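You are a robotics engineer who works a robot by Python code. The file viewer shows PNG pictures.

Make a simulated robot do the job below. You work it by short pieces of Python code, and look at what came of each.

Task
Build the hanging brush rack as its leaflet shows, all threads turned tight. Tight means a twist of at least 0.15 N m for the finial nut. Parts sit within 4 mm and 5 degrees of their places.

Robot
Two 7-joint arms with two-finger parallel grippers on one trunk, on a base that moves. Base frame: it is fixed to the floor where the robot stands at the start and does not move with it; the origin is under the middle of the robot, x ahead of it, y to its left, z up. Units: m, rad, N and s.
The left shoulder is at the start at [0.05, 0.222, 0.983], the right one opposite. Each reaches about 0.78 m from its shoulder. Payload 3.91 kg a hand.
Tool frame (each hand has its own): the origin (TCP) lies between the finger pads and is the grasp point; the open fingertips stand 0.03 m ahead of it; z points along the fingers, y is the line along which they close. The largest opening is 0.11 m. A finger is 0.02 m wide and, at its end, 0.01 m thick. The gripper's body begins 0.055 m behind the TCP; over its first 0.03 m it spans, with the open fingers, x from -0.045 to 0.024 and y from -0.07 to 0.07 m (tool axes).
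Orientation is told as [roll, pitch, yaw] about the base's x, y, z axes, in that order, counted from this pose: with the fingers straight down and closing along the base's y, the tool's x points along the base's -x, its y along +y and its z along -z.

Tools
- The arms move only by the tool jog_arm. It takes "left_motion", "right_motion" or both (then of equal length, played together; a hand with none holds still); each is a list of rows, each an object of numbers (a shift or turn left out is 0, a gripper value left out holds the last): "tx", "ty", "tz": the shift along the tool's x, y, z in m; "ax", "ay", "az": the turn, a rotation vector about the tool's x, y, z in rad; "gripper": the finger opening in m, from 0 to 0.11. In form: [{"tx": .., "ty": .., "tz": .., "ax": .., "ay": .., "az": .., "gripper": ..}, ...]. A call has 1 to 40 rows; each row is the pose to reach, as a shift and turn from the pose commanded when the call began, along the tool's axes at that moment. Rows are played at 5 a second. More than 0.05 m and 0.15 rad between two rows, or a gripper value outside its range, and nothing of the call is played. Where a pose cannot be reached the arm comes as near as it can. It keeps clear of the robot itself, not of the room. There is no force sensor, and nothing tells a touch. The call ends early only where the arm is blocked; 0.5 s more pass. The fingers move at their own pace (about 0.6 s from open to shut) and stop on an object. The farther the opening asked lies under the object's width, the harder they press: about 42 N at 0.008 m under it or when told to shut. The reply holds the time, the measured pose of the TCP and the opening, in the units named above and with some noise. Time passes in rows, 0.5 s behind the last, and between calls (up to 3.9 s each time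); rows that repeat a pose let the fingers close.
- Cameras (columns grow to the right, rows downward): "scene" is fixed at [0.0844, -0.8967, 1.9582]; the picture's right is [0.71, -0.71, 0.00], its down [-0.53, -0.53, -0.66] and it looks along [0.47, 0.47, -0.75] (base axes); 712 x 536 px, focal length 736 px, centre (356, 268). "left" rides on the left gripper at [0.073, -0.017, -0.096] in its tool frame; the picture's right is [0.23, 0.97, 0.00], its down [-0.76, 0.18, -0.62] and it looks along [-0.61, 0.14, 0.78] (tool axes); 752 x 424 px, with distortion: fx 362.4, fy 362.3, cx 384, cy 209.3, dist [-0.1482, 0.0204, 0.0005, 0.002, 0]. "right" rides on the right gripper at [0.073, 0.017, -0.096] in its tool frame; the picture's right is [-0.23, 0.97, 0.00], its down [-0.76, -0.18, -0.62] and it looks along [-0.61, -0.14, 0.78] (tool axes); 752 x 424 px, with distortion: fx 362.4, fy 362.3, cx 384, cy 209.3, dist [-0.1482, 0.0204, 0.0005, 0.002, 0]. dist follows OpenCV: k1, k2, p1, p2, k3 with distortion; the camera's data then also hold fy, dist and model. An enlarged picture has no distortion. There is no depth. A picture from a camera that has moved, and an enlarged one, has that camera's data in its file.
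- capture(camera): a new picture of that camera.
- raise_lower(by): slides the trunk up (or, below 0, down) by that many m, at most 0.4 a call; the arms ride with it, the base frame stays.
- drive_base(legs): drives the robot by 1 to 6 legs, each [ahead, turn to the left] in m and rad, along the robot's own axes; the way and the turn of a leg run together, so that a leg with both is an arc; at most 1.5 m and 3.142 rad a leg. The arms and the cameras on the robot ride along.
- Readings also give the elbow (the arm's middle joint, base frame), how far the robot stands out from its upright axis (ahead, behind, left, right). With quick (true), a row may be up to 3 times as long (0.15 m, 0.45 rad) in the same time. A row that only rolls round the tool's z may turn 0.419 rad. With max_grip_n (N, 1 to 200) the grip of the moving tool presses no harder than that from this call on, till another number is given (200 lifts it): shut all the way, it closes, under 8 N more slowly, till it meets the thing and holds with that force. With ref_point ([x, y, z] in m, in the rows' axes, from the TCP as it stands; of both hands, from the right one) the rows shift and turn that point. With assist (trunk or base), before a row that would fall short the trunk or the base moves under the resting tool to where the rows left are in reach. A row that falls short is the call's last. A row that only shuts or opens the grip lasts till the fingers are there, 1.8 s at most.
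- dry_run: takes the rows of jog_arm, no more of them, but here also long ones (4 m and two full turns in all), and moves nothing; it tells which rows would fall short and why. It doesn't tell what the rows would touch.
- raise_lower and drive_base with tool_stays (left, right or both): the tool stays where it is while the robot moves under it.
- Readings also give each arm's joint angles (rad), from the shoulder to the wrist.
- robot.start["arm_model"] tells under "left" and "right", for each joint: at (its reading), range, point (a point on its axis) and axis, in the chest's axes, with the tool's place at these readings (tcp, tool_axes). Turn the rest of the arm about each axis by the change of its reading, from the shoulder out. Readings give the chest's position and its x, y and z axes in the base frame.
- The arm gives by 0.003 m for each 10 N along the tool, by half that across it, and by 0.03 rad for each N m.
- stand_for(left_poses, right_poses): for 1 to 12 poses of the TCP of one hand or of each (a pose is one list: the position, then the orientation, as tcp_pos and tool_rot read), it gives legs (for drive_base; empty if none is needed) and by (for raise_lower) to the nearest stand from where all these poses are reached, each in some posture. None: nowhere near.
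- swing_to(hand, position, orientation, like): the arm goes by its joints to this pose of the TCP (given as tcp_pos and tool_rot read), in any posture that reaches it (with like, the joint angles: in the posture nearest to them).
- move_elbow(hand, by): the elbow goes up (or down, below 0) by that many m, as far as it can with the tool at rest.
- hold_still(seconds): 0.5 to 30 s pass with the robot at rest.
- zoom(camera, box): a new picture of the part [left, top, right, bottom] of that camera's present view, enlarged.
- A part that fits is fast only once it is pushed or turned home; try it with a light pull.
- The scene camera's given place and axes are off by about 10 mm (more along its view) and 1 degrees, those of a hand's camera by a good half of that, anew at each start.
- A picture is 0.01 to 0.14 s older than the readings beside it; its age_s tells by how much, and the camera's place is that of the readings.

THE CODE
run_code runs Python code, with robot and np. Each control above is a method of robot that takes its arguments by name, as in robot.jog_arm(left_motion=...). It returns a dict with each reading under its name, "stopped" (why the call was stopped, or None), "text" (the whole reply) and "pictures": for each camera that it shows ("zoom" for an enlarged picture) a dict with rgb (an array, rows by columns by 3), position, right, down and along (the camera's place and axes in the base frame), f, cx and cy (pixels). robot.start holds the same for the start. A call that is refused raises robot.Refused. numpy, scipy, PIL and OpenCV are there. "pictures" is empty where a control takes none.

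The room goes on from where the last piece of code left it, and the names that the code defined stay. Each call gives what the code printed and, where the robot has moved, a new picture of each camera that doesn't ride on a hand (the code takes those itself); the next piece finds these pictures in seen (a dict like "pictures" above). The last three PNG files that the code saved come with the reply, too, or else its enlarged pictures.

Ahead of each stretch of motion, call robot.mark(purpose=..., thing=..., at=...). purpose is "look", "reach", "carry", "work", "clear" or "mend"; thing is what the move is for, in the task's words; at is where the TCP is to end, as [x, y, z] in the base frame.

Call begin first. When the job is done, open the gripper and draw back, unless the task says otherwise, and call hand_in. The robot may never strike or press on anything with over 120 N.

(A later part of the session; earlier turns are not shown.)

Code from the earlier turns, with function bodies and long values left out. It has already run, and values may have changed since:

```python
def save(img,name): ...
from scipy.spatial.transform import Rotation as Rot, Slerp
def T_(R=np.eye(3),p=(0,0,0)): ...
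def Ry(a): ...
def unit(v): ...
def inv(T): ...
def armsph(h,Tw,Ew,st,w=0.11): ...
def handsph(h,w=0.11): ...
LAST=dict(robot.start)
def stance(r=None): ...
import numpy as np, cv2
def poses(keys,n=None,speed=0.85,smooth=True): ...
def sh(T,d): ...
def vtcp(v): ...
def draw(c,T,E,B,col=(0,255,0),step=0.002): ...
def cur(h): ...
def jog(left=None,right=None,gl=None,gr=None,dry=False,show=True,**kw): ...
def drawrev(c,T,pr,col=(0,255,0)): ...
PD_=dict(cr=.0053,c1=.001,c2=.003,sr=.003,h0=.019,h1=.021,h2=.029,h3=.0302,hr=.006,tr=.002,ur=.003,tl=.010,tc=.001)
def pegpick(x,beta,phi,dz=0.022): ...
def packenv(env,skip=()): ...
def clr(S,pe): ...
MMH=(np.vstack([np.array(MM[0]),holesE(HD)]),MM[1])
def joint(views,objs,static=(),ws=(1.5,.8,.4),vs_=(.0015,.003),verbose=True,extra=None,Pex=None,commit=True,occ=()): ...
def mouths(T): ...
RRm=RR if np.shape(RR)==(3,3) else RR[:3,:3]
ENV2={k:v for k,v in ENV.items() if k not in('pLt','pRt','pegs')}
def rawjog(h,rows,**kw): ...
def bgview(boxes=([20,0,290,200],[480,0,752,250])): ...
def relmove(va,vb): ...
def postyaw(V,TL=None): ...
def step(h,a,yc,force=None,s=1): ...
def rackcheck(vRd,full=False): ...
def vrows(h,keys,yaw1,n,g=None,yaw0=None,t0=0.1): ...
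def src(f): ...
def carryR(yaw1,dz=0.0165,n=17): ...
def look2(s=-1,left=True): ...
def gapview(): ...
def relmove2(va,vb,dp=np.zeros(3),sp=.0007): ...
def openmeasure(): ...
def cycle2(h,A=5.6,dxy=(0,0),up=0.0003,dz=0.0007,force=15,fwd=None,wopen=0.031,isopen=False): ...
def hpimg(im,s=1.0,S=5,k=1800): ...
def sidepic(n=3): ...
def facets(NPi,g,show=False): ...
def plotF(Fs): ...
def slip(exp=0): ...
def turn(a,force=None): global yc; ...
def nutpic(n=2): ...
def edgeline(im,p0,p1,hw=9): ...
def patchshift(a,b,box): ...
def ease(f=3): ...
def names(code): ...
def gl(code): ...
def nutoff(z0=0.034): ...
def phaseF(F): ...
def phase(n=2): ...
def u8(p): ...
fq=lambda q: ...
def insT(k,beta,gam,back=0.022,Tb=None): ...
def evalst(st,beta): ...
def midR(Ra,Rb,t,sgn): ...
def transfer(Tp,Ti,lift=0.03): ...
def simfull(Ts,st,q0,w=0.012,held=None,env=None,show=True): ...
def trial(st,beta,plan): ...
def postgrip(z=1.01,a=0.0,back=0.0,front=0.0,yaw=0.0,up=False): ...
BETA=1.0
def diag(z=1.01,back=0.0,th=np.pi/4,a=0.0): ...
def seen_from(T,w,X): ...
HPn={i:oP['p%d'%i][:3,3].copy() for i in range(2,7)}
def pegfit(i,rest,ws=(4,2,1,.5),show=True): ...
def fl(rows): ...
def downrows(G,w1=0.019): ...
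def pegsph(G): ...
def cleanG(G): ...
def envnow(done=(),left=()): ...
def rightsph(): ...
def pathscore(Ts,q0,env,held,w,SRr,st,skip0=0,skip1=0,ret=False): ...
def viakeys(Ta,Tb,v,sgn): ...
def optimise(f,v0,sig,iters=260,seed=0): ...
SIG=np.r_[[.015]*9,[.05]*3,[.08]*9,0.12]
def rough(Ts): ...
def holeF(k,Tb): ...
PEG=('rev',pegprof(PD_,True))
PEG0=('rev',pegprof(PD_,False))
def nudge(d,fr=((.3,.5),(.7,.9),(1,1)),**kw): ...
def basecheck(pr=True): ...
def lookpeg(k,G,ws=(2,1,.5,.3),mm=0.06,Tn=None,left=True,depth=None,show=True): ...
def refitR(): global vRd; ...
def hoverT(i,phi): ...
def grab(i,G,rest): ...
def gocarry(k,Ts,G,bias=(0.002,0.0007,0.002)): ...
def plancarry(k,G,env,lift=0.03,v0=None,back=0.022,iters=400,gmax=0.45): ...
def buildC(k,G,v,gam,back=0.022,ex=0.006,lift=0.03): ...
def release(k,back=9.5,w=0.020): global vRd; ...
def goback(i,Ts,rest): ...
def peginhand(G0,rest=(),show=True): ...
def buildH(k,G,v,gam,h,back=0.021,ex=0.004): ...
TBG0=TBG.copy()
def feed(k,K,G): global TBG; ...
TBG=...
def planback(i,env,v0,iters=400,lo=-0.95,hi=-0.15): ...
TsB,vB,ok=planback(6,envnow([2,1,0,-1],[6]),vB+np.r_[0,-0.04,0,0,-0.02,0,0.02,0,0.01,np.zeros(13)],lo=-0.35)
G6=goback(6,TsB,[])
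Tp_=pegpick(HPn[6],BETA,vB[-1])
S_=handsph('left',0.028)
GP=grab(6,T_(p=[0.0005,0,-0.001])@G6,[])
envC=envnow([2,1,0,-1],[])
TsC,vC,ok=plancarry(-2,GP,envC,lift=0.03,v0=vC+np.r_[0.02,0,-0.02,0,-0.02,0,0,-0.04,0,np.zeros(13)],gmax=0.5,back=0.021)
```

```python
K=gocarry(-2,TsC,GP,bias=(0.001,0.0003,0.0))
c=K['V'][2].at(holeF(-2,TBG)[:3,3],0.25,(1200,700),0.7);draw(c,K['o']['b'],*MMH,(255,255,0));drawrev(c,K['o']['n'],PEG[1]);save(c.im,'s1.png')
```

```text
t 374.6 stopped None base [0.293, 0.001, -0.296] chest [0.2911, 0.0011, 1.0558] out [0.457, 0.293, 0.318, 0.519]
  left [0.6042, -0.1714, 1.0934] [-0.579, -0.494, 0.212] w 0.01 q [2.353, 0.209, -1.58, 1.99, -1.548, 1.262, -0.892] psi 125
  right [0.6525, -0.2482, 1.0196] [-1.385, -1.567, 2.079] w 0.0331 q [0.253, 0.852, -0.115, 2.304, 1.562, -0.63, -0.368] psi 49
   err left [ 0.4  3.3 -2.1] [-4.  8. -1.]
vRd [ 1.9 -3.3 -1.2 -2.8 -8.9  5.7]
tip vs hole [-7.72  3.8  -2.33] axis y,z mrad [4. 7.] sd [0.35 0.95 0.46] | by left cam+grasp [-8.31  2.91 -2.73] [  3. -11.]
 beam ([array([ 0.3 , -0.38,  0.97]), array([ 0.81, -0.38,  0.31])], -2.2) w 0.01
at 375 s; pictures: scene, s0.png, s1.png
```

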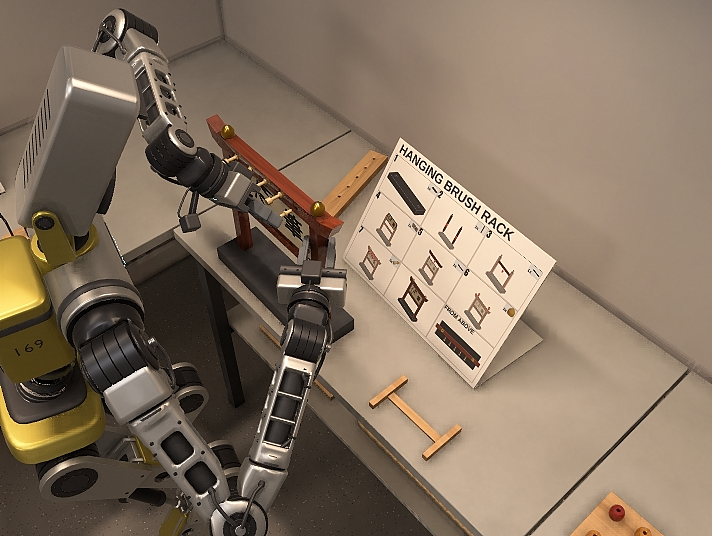

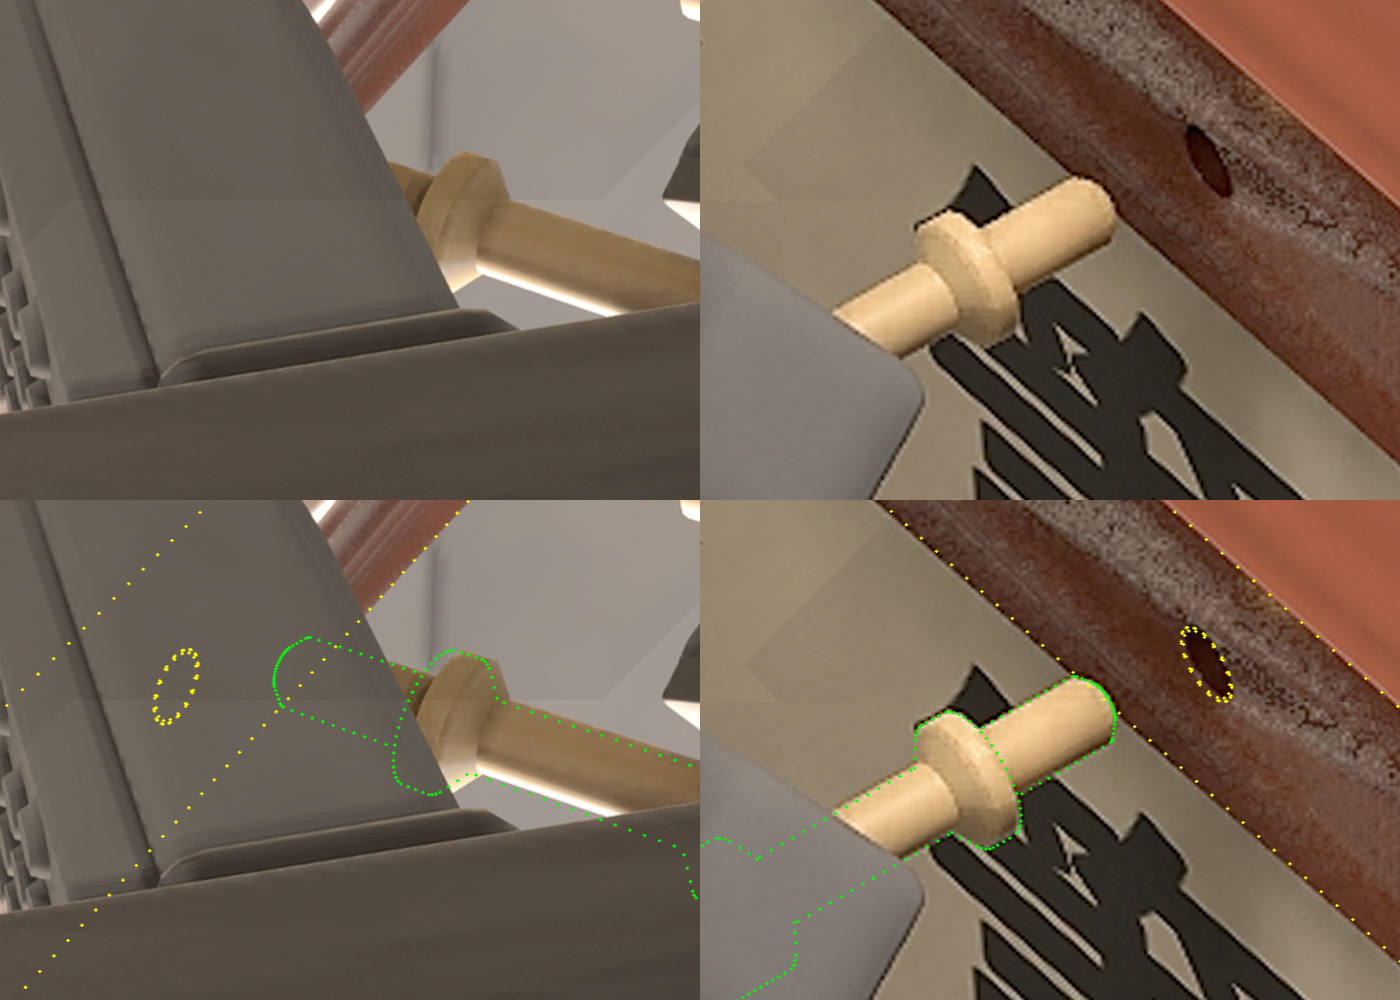

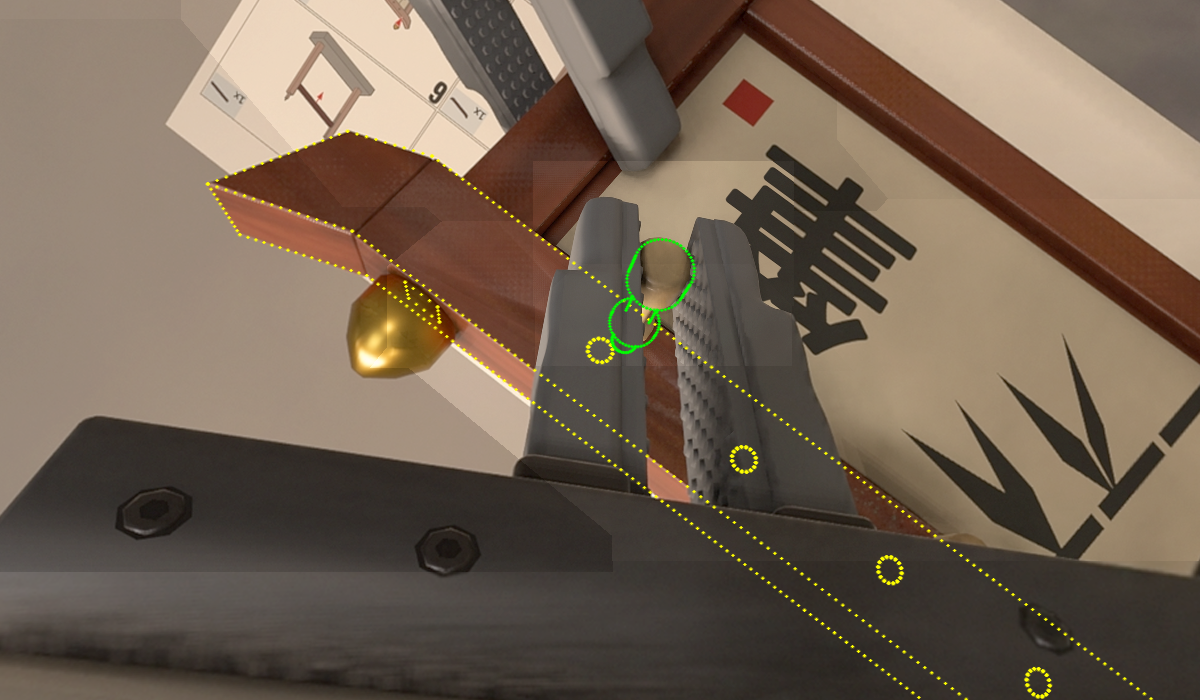

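```python
def seatT(k,Tb,depth=0.01175):return holeF(k,Tb)@T_(Ry(-np.pi/2),[depth-PD_['tl'],0,0])
def refine(K,k,G,done=(2,1,0,-1)):
    vR,vS,vL=K['V'];Tb=K['o']['b'];P_=np.array([seatT(j,Tb)[:3,3]+RRm@[dx,0,0] for j in done for dx in(-.035,0.005)])
    vR.around(P_,6,10);vS.around(P_,6,10)
    objs={'b':(Tb,MMH,(.001,[.002,.004,.004])),'n':(K['o']['n'],PEG,(.0015,[.01,.01,1e-4]))}
    for j in done:objs['s%d'%j]=(seatT(j,Tb),PEG0,(.0006,[.006,.006,1e-4]))
    o=joint([vR,vS,vL],objs,[],ws=(2,1,.5,.3),verbose=False,vs_=(.0015,.005))
    for j in done:print(' seated',j,((inv(holeF(j,o['b']))@o['s%d'%j]@[0,0,-PD_['tl'],1])[:3]*1e3).round(2),end='')
    H=holeF(k,o['b']);tip=(inv(H)@o['n']@[0,0,-PD_['tl'],1])[:3];tip2=(inv(H)@vtcp(vL)@G@[0,0,-PD_['tl'],1])[:3]
    d=RRm.T@unit(H[:3,3]-vS.T()[:3,3]);tip3=tip+d*(tip2[1]+0.00035-tip[1])/d[1]
    print('\n tip',(tip*1e3).round(2),'sd',(joint.sd['n'][:3]*1e3).round(2),'left cam',(tip2*1e3).round(2),'scene ray at left-cam y',(tip3*1e3).round(2),'vR',(vR.d*1e3).round(1),mouths(o['b']))
    X=H[:3,3];cs=[vR.at(X+RRm@[-.015,0.01,0],0.1,(700,500),0.7),vS.at(X+RRm@[-.015,0,0],0.078,(700,500),0.7)];raw=[c.im.copy() for c in cs]
    for c in cs:
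        drawrev(c,o['n'],PEG[1]);draw(c,o['b'],*MMH,(255,255,0))
        for j in done:drawrev(c,o['s%d'%j],PEG0[1],(0,255,255))
    save(np.vstack([np.hstack(raw),np.hstack([c.im for c in cs])]),'s0.png')
    return dict(o=o,V=K['V'],tip=tip,tip2=tip2,tip3=tip3)
K2=refine(K,-2,GP)
```

```text
seated 2 [11.6   0.68 -0.46] seated 1 [11.54  0.75 -0.56] seated 0 [11.67  1.17 -0.39] seated -1 [11.61  0.88 -0.62]
 tip [-7.57  4.28 -2.69] sd [0.36 0.96 0.46] left cam [-8.34  2.89 -2.82] scene ray at left-cam y [-8.27  3.24 -1.49] vR [ 1.  -2.2 -1.  -2.8 -6.   3.9] ([array([ 0.17, -0.88,  1.35]), array([ 0.69, -0.88,  0.74])], -4.0)
at 375 s; pictures: s0.png
```

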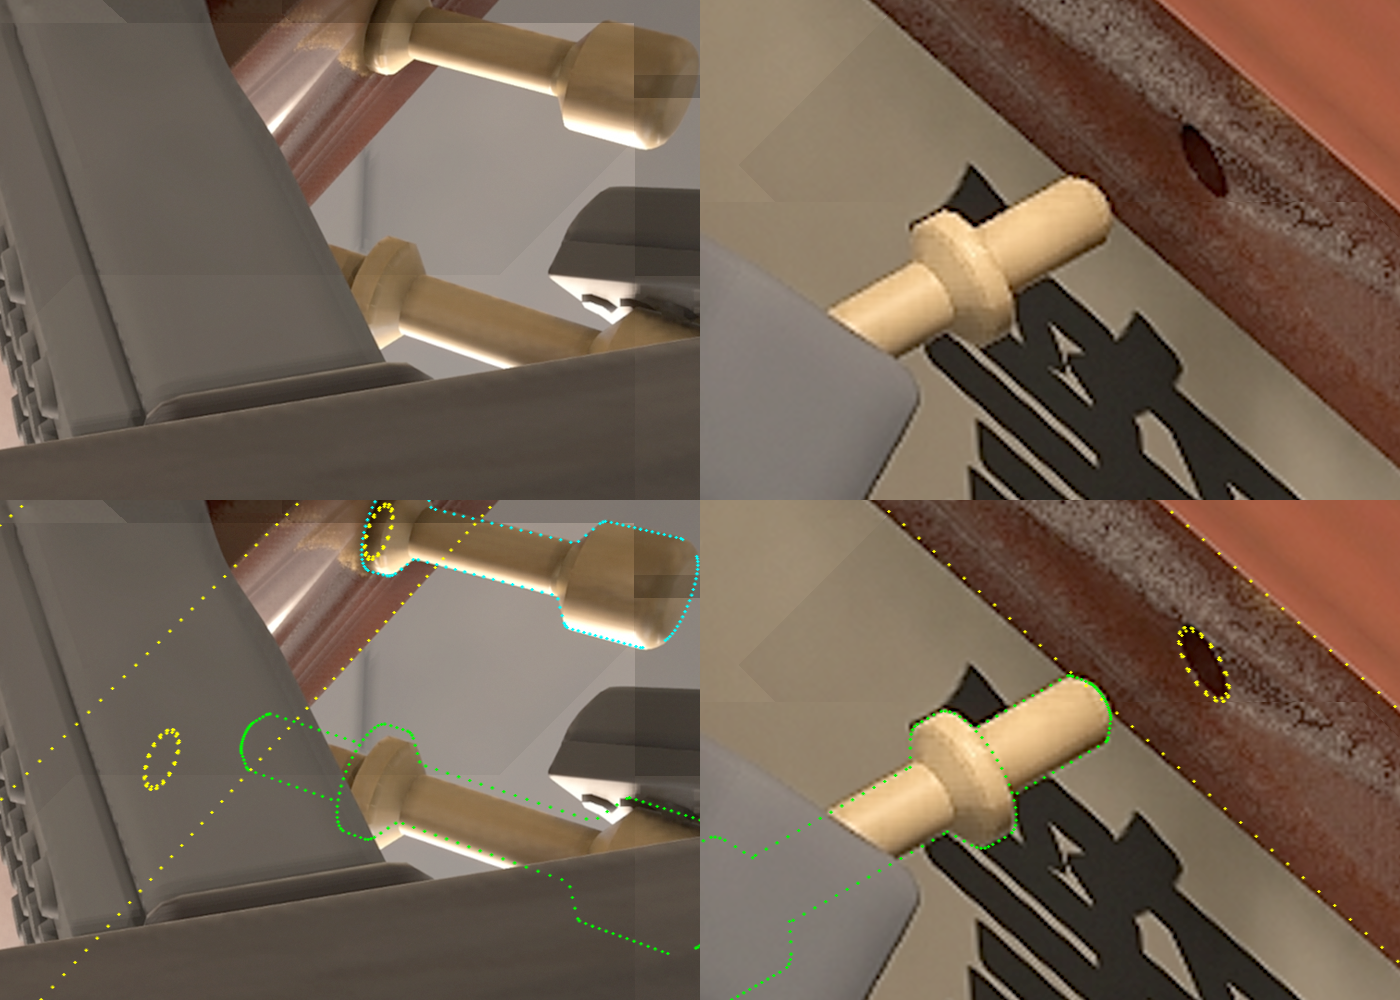

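```python
r=nudge([5.9,-2.3,1.1])
K=lookpeg(-2,GP,show=False);K2=refine(K,-2,GP)
```

```text
t 375.4 stopped None base [0.293, 0.001, -0.296] chest [0.2911, 0.0011, 1.0558] out [0.457, 0.293, 0.316, 0.519]
  left [0.6104, -0.1745, 1.096] [-0.574, -0.494, 0.212] w 0.01 q [2.347, 0.208, -1.583, 1.963, -1.548, 1.262, -0.918] psi 124
  right [0.6525, -0.2482, 1.0196] [-1.343, -1.567, 2.035] w 0.0331 q [0.255, 0.852, -0.115, 2.304, 1.56, -0.63, -0.367] psi 49
   err left [ 0.5 -0.3  1.5] [4. 1. 2.]
tip vs hole [-1.87  1.12  0.9 ] axis y,z mrad [-8.  2.] sd [0.35 0.96 0.47] | by left cam+grasp [-1.55 -0.23  0.14] [  3. -10.]
 beam ([array([ 0.16, -0.42,  0.99]), array([ 0.66, -0.42,  0.26])], -2.6) w 0.01
 seated 2 [11.56  0.67 -0.51] seated 1 [11.46  0.74 -0.62] seated 0 [11.48  0.89 -0.64] seated -1 [11.42  0.99 -0.63]
 tip [-1.76  1.38  0.76] sd [0.34 0.92 0.44] left cam [-1.55 -0.26  0.03] scene ray at left-cam y [-2.63  0.09  2.25] vR [ 1.2 -2.5 -1.6 -4.7 -6.6  3.3] ([array([-0.01, -0.89,  1.38]), array([ 0.44, -0.89,  0.64])], -3.6)
at 375 s; pictures: scene, s0.png
```

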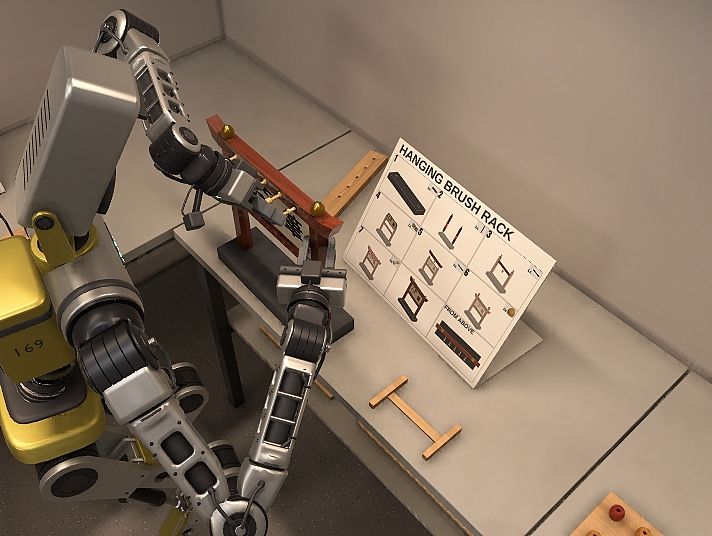

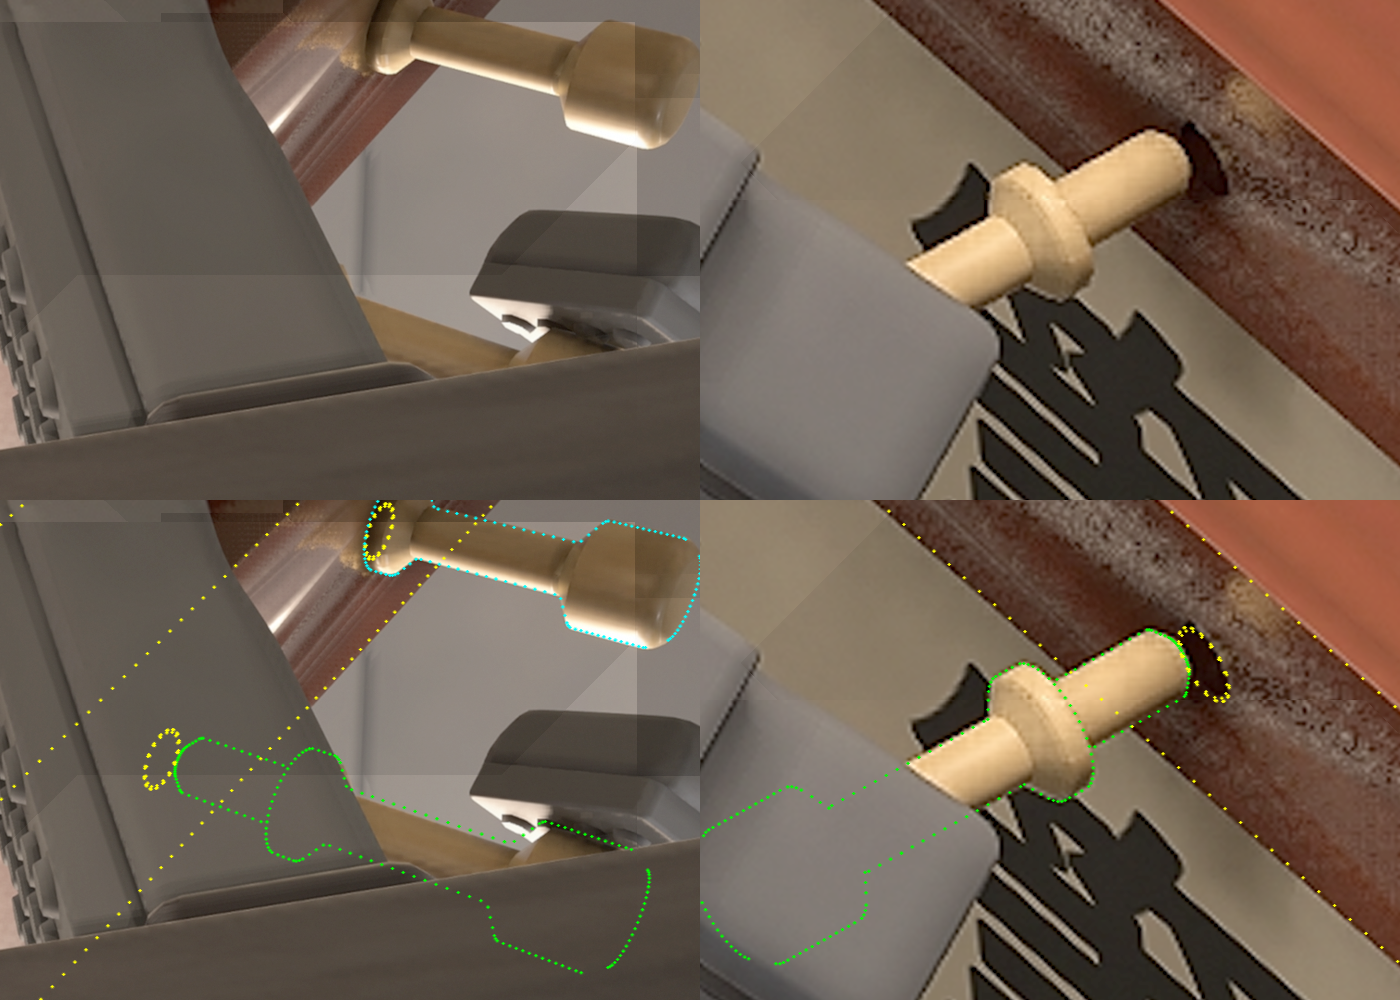

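```python
r=nudge([0.7,0.2,-1.8],fr=((.5,.6),(1,1)))
K=lookpeg(-2,GP,show=False);K2=refine(K,-2,GP)
```

```text
t 376.1 stopped None base [0.293, 0.001, -0.296] chest [0.2911, 0.0011, 1.0558] out [0.457, 0.293, 0.317, 0.519]
  left [0.6121, -0.1753, 1.0948] [-0.578, -0.497, 0.214] w 0.01 q [2.344, 0.208, -1.587, 1.969, -1.555, 1.258, -0.911] psi 124
  right [0.6525, -0.2482, 1.0196] [-1.345, -1.565, 2.039] w 0.0331 q [0.255, 0.852, -0.115, 2.304, 1.56, -0.63, -0.367] psi 49
   err left [ 1.  -0.9  0.6] [-3. -4.  0.]
tip vs hole [-1.19  1.38 -1.08] axis y,z mrad [-5.  7.] sd [0.36 1.01 0.49] | by left cam+grasp [-1.35  0.18 -1.67] [ 3. -9.]
 beam ([array([ 0.15, -0.49,  1.03]), array([ 0.63, -0.49,  0.31])], -2.6) w 0.01
 seated 2 [11.6   0.77 -0.49] seated 1 [11.51  0.84 -0.61] seated 0 [11.54  1.   -0.64] seated -1 [11.51  1.12 -0.62]
 tip [-1.04  1.81 -1.26] sd [0.34 0.94 0.44] left cam [-1.34  0.15 -1.8 ] scene ray at left-cam y [-1.92  0.5   0.25] vR [ 1.2 -2.5 -1.5 -4.7 -6.6  3.8] ([array([-0.06, -1.06,  1.47]), array([ 0.41, -1.06,  0.67])], -3.7)
at 376 s; pictures: scene, s0.png
```

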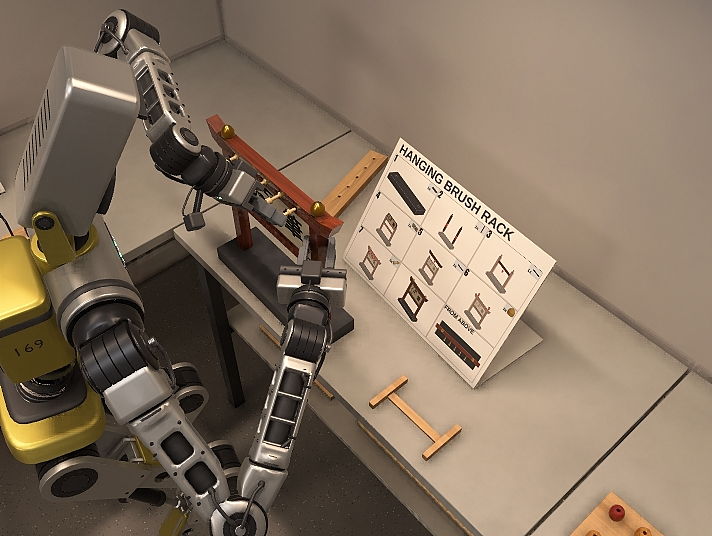

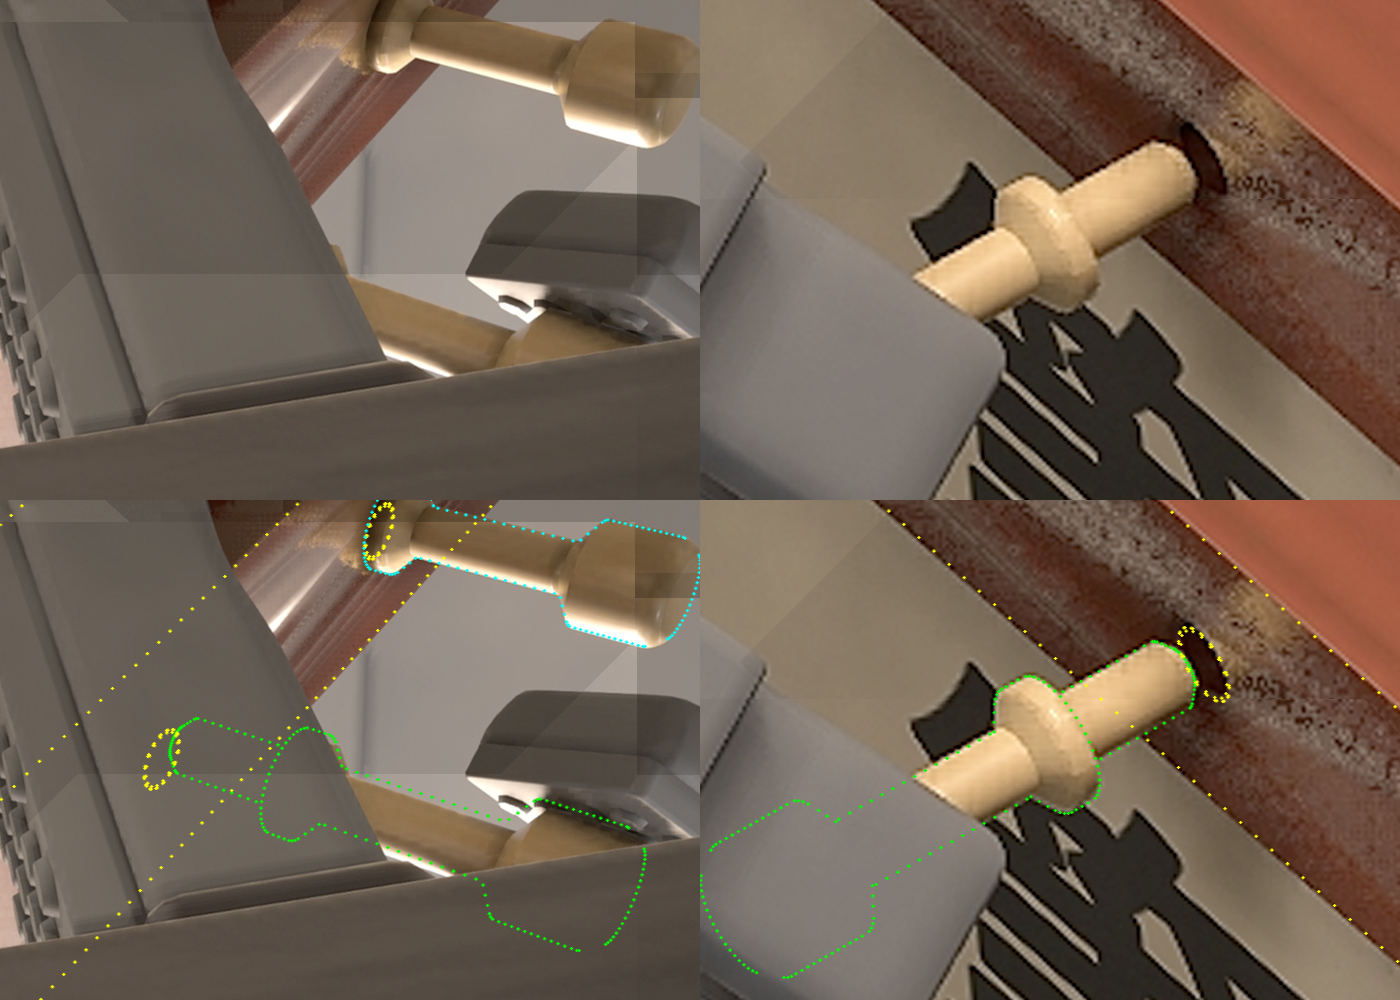

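```python
robot.mark(purpose="work",thing="peg",at=[float(v) for v in cur('left')[:3,3]+0.0135*RRm[:,0]])
r=nudge([5.7,-0.1,-0.1],fr=((.15,.8),(.4,1),(.7,1),(1,1)))
K=lookpeg(-2,GP,show=False);K2=refine(K,-2,GP)
```

```text
t 377.3 stopped None base [0.293, 0.001, -0.296] chest [0.2911, 0.0011, 1.0558] out [0.457, 0.293, 0.318, 0.519]
  left [0.6152, -0.175, 1.0942] [-0.578, -0.495, 0.212] w 0.01 q [2.335, 0.215, -1.592, 1.958, -1.559, 1.255, -0.929] psi 123
  right [0.653, -0.2482, 1.0197] [-0.656, -1.567, 1.35] w 0.0331 q [0.257, 0.852, -0.117, 2.302, 1.559, -0.632, -0.363] psi 49
   err left [-2.6  0.9 -0.5] [-0.  2. -2.]
tip vs hole [ 3.5   1.49 -1.26] axis y,z mrad [-4.  3.] sd [0.4  1.07 0.53] | by left cam+grasp [ 2.77  0.36 -1.44] [ 2. -7.]
 beam ([array([ 0.61, -0.53,  1.13]), array([ 1.04, -0.53,  0.28])], 0.1) w 0.01
 seated 2 [11.61  0.75 -0.45] seated 1 [11.53  0.83 -0.57] seated 0 [11.53  0.99 -0.67] seated -1 [11.51  1.13 -0.65]
 tip [ 3.81  2.   -1.69] sd [0.35 0.93 0.46] left cam [ 2.78  0.35 -1.57] scene ray at left-cam y [ 2.92  0.7  -0.19] vR [ 0.1 -2.4 -2.1 -5.  -7.3  3.4] ([array([ 0.41, -1.07,  1.53]), array([ 0.83, -1.07,  0.72])], -1.3)
at 377 s; pictures: scene, s0.png
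```

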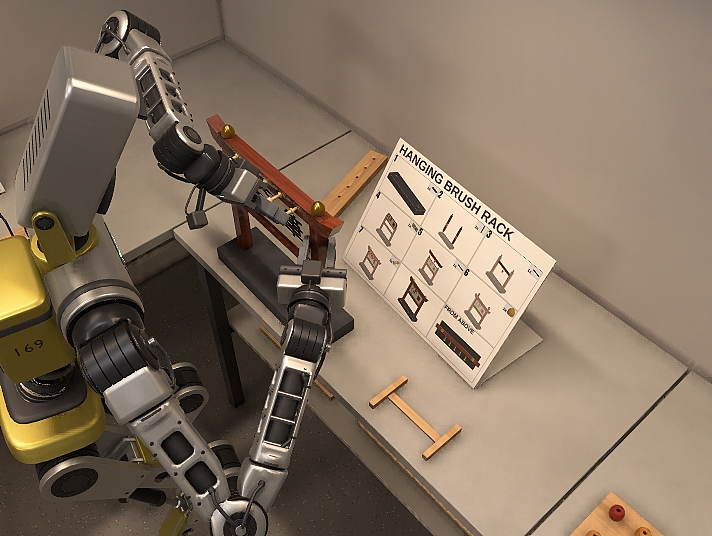

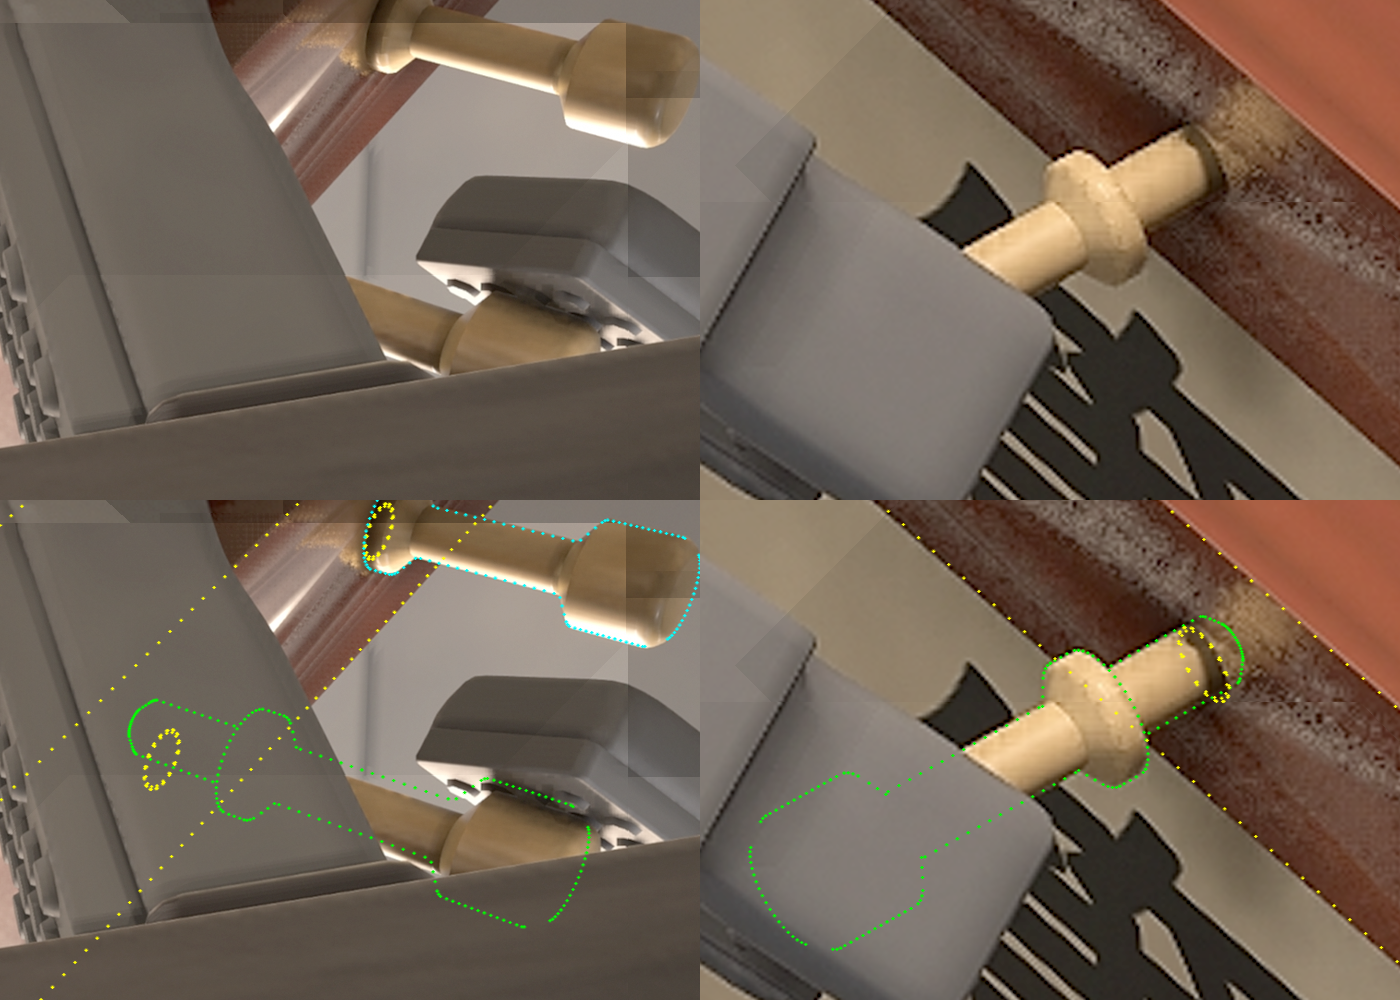

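```python
r=nudge([16.8,0,0],fr=((.1,.3),(.28,.6),(.48,1),(.68,1),(.84,1),(.94,1),(1,1)))
TBG=sh(TBG0,0.004*RRm[:,0])
try:
    refitR();K=lookpeg(-2,GP,show=False);K2=refine(K,-2,GP);basecheck()
finally:TBG=TBG0.copy()
```

```text
t 379.2 stopped None base [0.293, 0.001, -0.296] chest [0.2909, 0.0013, 1.0558] out [0.46, 0.293, 0.321, 0.518]
  left [0.628, -0.1765, 1.0962] [-0.576, -0.498, 0.198] w 0.0106 q [2.316, 0.227, -1.602, 1.936, -1.569, 1.244, -0.974] psi 122
  right [0.6543, -0.2483, 1.0217] [0.904, -1.568, -0.214] w 0.0333 q [0.267, 0.848, -0.126, 2.295, 1.553, -0.632, -0.354] psi 49
   err left [-3.9  0.1  2. ] [  2.  -3. -13.]
vRd [ 1.9 -4.1 -0.9 -6.1 -8.9  6.8]
tip vs hole [12.    0.69 -0.36] axis y,z mrad [-1. 10.] sd [0.26 0.63 0.34] | by left cam+grasp [12.16 -0.27 -1.  ] [-8. -4.]
 beam ([array([ 4.52, -0.12,  0.78]), array([ 4.76, -0.12, -0.17])], 2.0) w 0.0106
 seated 2 [11.54  0.57 -0.47] seated 1 [11.42  0.67 -0.58] seated 0 [11.38  0.78 -0.61] seated -1 [11.39  1.03 -0.44]
 tip [12.42  1.32 -0.93] sd [0.2  0.43 0.29] left cam [11.29  0.31 -1.03] scene ray at left-cam y [11.98  0.66 -0.18] vR [ 0.3 -2.9 -1.6 -9.2 -4.6  0.3] ([array([ 4.47, -0.51,  1.09]), array([ 4.48, -0.51,  0.24])], 2.5)
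 base shift mm [ 0.03  0.03 -0.04] turn mrad [-0.4  2.2 -0.4]
at 379 s; pictures: scene, s0.png
```

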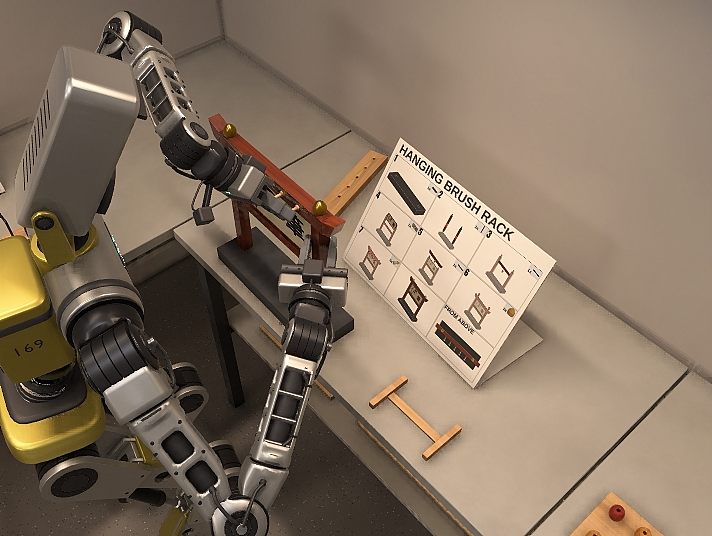

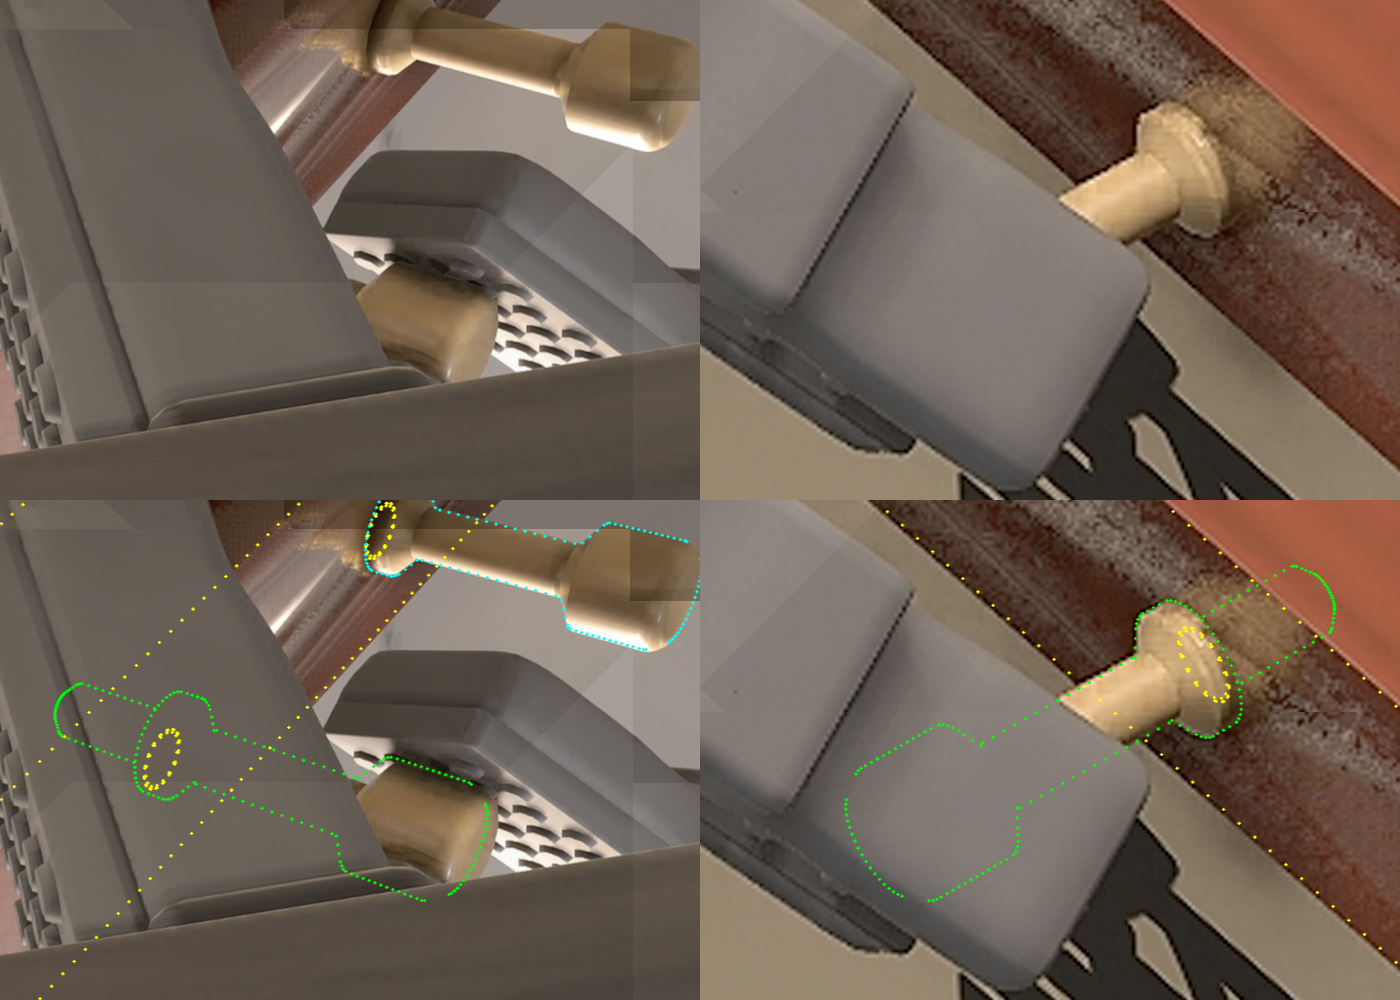

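```python
print(RRm)
print(cur('left')); print(cur('right'))
```

```text
[[ 0.996  0.093  0.   ]
 [-0.093  0.996  0.   ]
 [ 0.     0.     1.   ]]
[[-0.861  0.09   0.5    0.628]
 [-0.173  0.873 -0.455 -0.176]
 [-0.478 -0.479 -0.737  1.096]
 [ 0.     0.     0.     1.   ]]
[[-0.003 -0.637  0.771  0.654]
 [ 0.001  0.771  0.637 -0.248]
 [-1.     0.002 -0.002  1.022]
 [ 0.     0.     0.     1.   ]]
at 379 s; pictures: none, as the robot has not moved
```

```python
K=release(-2,11.5,0.021)
print(K)
```

```text
t 380.3 stopped None base [0.293, 0.001, -0.296] chest [0.2911, 0.0011, 1.0558] out [0.457, 0.293, 0.318, 0.519]
  left [0.6225, -0.1761, 1.0944] [-0.58, -0.505, 0.211] w 0.0212 q [2.327, 0.216, -1.597, 1.95, -1.574, 1.255, -0.942] psi 123
  right [0.6513, -0.2493, 1.0199] [-1.705, -1.567, 2.399] w 0.0328 q [0.253, 0.85, -0.115, 2.304, 1.56, -0.628, -0.368] psi 49
   err left [ 6.  -0.7 -1.8] [-2. -8. 11.]
vRd [  1.7  -3.3  -1.4  -5.3 -10.9   5.6]
tip vs hole [11.87  0.11  0.1 ] axis y,z mrad [-4. -4.] sd [1.04 0.9  0.62]
 beam ([array([ 0.18, -0.52,  1.09]), array([ 0.47, -0.52,  0.41])], -2.1) w 0.0212
{'o': {'b': array([[ 0.996,  0.092, -0.002,  0.682],
       [-0.092,  0.996, -0.002, -0.101],
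       [ 0.002,  0.003,  1.   ,  1.065],
       [ 0.   ,  0.   ,  0.   ,  1.   ]]), 'n': array([[ 0.002,  0.096, -0.995,  0.661],
       [-0.003,  0.995,  0.096, -0.189],
       [ 1.   ,  0.002,  0.002,  1.079],
       [ 0.   ,  0.   ,  0.   ,  1.   ]])}, 'V': [<View object at 0x7fce2a0ea950>, <View object at 0x7fce2a0e97d0>], 'tip': array([0.012, 0.   , 0.   ]), 'tip2': array([0.012, 0.   , 0.   ]), 'ax': array([ 1.   , -0.004, -0.004])}
at 380 s; pictures: scene, s0.png
```

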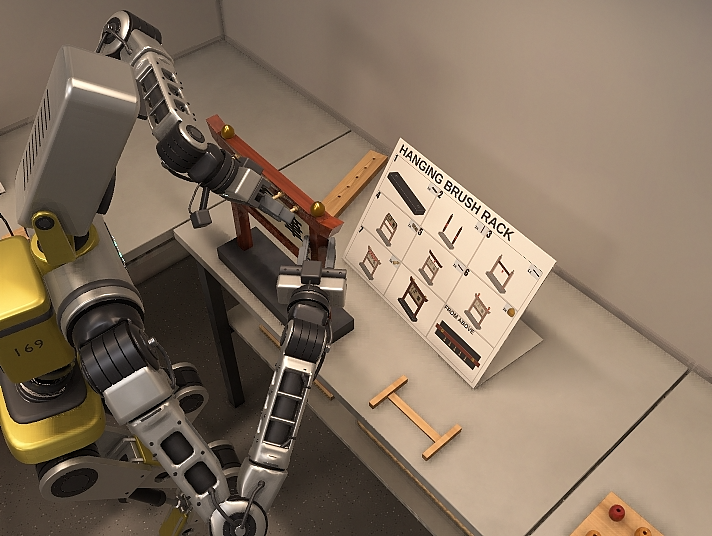

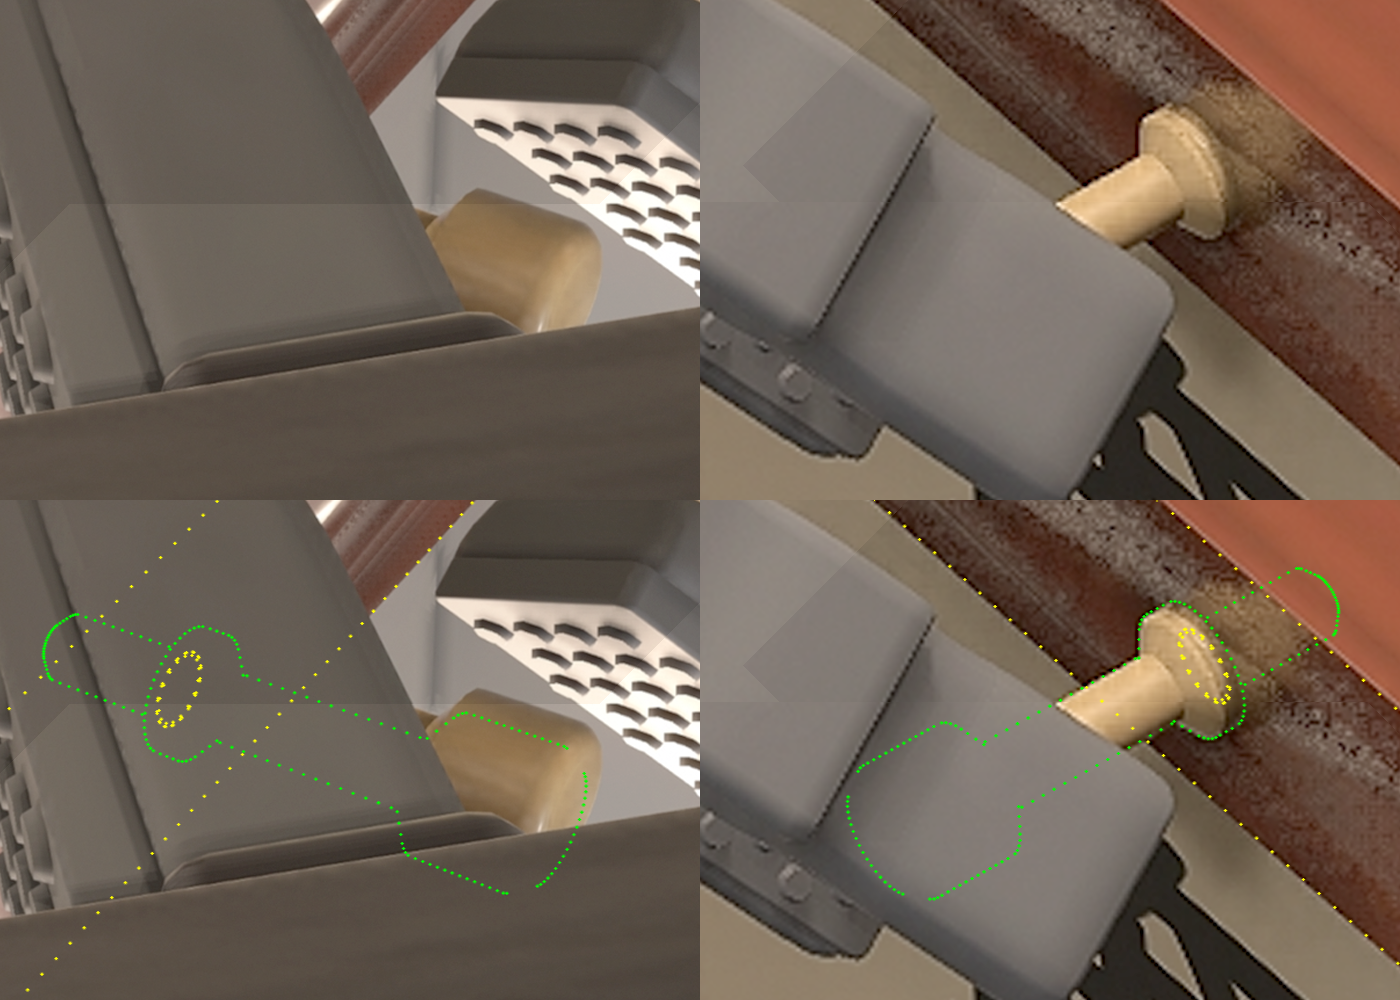

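```python
TL=cur('left');TR=cur('right')
zL=TL[:3,2];X=RRm[:,0];Y=RRm[:,1];U=np.array([0,0,1.])
k1=sh(TL,-0.012*zL-0.008*X+0.003*U)
k2=sh(k1,0.028*U-0.012*zL)
for end in [(-0.02,0.08,0.04),(0.0,0.10,0.05),(-0.03,0.12,0.03)]:
    k3=sh(k2,end[0]*X+end[1]*Y+end[2]*U)
    L=poses([TL,k1,k2,k3],n=10)
    Rr=[TR]*2+poses([TR,sh(TR,-0.11*TR[:3,2])],n=8)
    print(end,k3[:3,3],jog(left=L,right=Rr,dry=True))
```

```text
(-0.02, 0.08, 0.04) [ 0.59  -0.083  1.183] left hand would fall short: row 5, 6, 7, 8, 9, 10 (row 5: the arm would meet the robot's body; short by 0.011 m and 0.0 rad; the last pose is in reach with the trunk moved by 0.05 m; with assist the robot looks for a place from which the rows are in reach)
(0.0, 0.1, 0.05) [ 0.612 -0.065  1.193] left hand would fall short: row 5, 6, 7, 8, 9, 10 (row 5: the arm would meet the robot's body; short by 0.021 m and 0.0 rad; another posture of the arm reaches the last pose; with assist the robot looks for a place from which the rows are in reach)
(-0.03, 0.12, 0.03) [ 0.584 -0.042  1.173] left hand would fall short: row 4, 5, 6, 7, 8, 9, 10 (row 4: the arm would meet the robot's body; short by 0.007 m and 0.0 rad; the last pose is in reach with the trunk moved by 0.05 m; with assist the robot looks for a place from which the rows are in reach)
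at 380 s; pictures: scene
```

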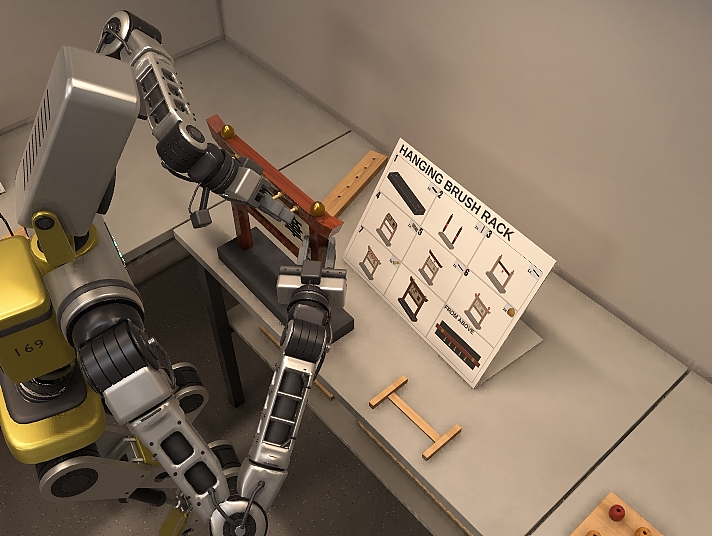

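```python
import time
env=envnow(done=(2,1,0,-1,-2))
st=stance();q0=np.array(LAST['left_joint angles']);SRr=rightsph()
rng=np.random.default_rng(1)
pe_=packenv(env)
def mk(v):
    k2=sh(k1,0.026*U-0.006*zL);k2=k2.copy();k2[:3,:3]=Rot.from_rotvec(0.15*v[3:6]).as_matrix()@TL[:3,:3]
    k3=T_(Rot.from_rotvec(v[3:6]).as_matrix()@TL[:3,:3],k2[:3,3]+RRm@v[:3])
    return poses([TL,k1,k2,k3],speed=0.75)
res=[];t0=time.time()
while time.time()-t0<40:
    v=np.r_[rng.uniform(-0.06,0.04),rng.uniform(0.0,0.2),rng.uniform(0.0,0.09),rng.uniform(-0.45,0.45,3)]
    L=mk(v)
    s=pathscore(L,q0,env,None,0.03,SRr,st,skip0=4)
    if s>-1:
        S_=armsph('left',L[-1],np.array(LAST['left_elbow']) if 'left_elbow' in LAST else np.array([0.4,0.3,1.3]),st,0.08)
        res.append((s,clr(S_[7:],pe_)[0],v,len(L)))
print(len(res))
res.sort(key=lambda r:-(r[0]+5*min(r[1],0.07)))
for r in res[:6]:
    print(round(r[0],2),round(r[1],3),r[2].round(2),r[3]);pathscore(mk(r[2]),q0,env,None,0.03,SRr,st,skip0=4,ret=True)
print(list(LAST.keys()))
```

```text
Traceback (most recent call last):
  File "code297", line 14, in <module>
    s=pathscore(L,q0,env,None,0.03,SRr,st,skip0=4)
  File "code249", line 25, in pathscore
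    s=min(A_[:,0].min()/0.25,mid[:,2].min()/0.03,mid[:,3].min()/0.03,A_[:,4].min()/0.055,A_[:,5].min()/0.04,A_[:,6].min()/0.25,1.0)-0.012*len(Ts)-0.5*max(0,A_[:,1].max()-0.15)+0.1*min(A_[:,0].min(),0.4)
                             ~~~~~~~~~~~~^^
ValueError: zero-size array to reduction operation minimum which has no identity
at 380 s; pictures: none, as the robot has not moved
```

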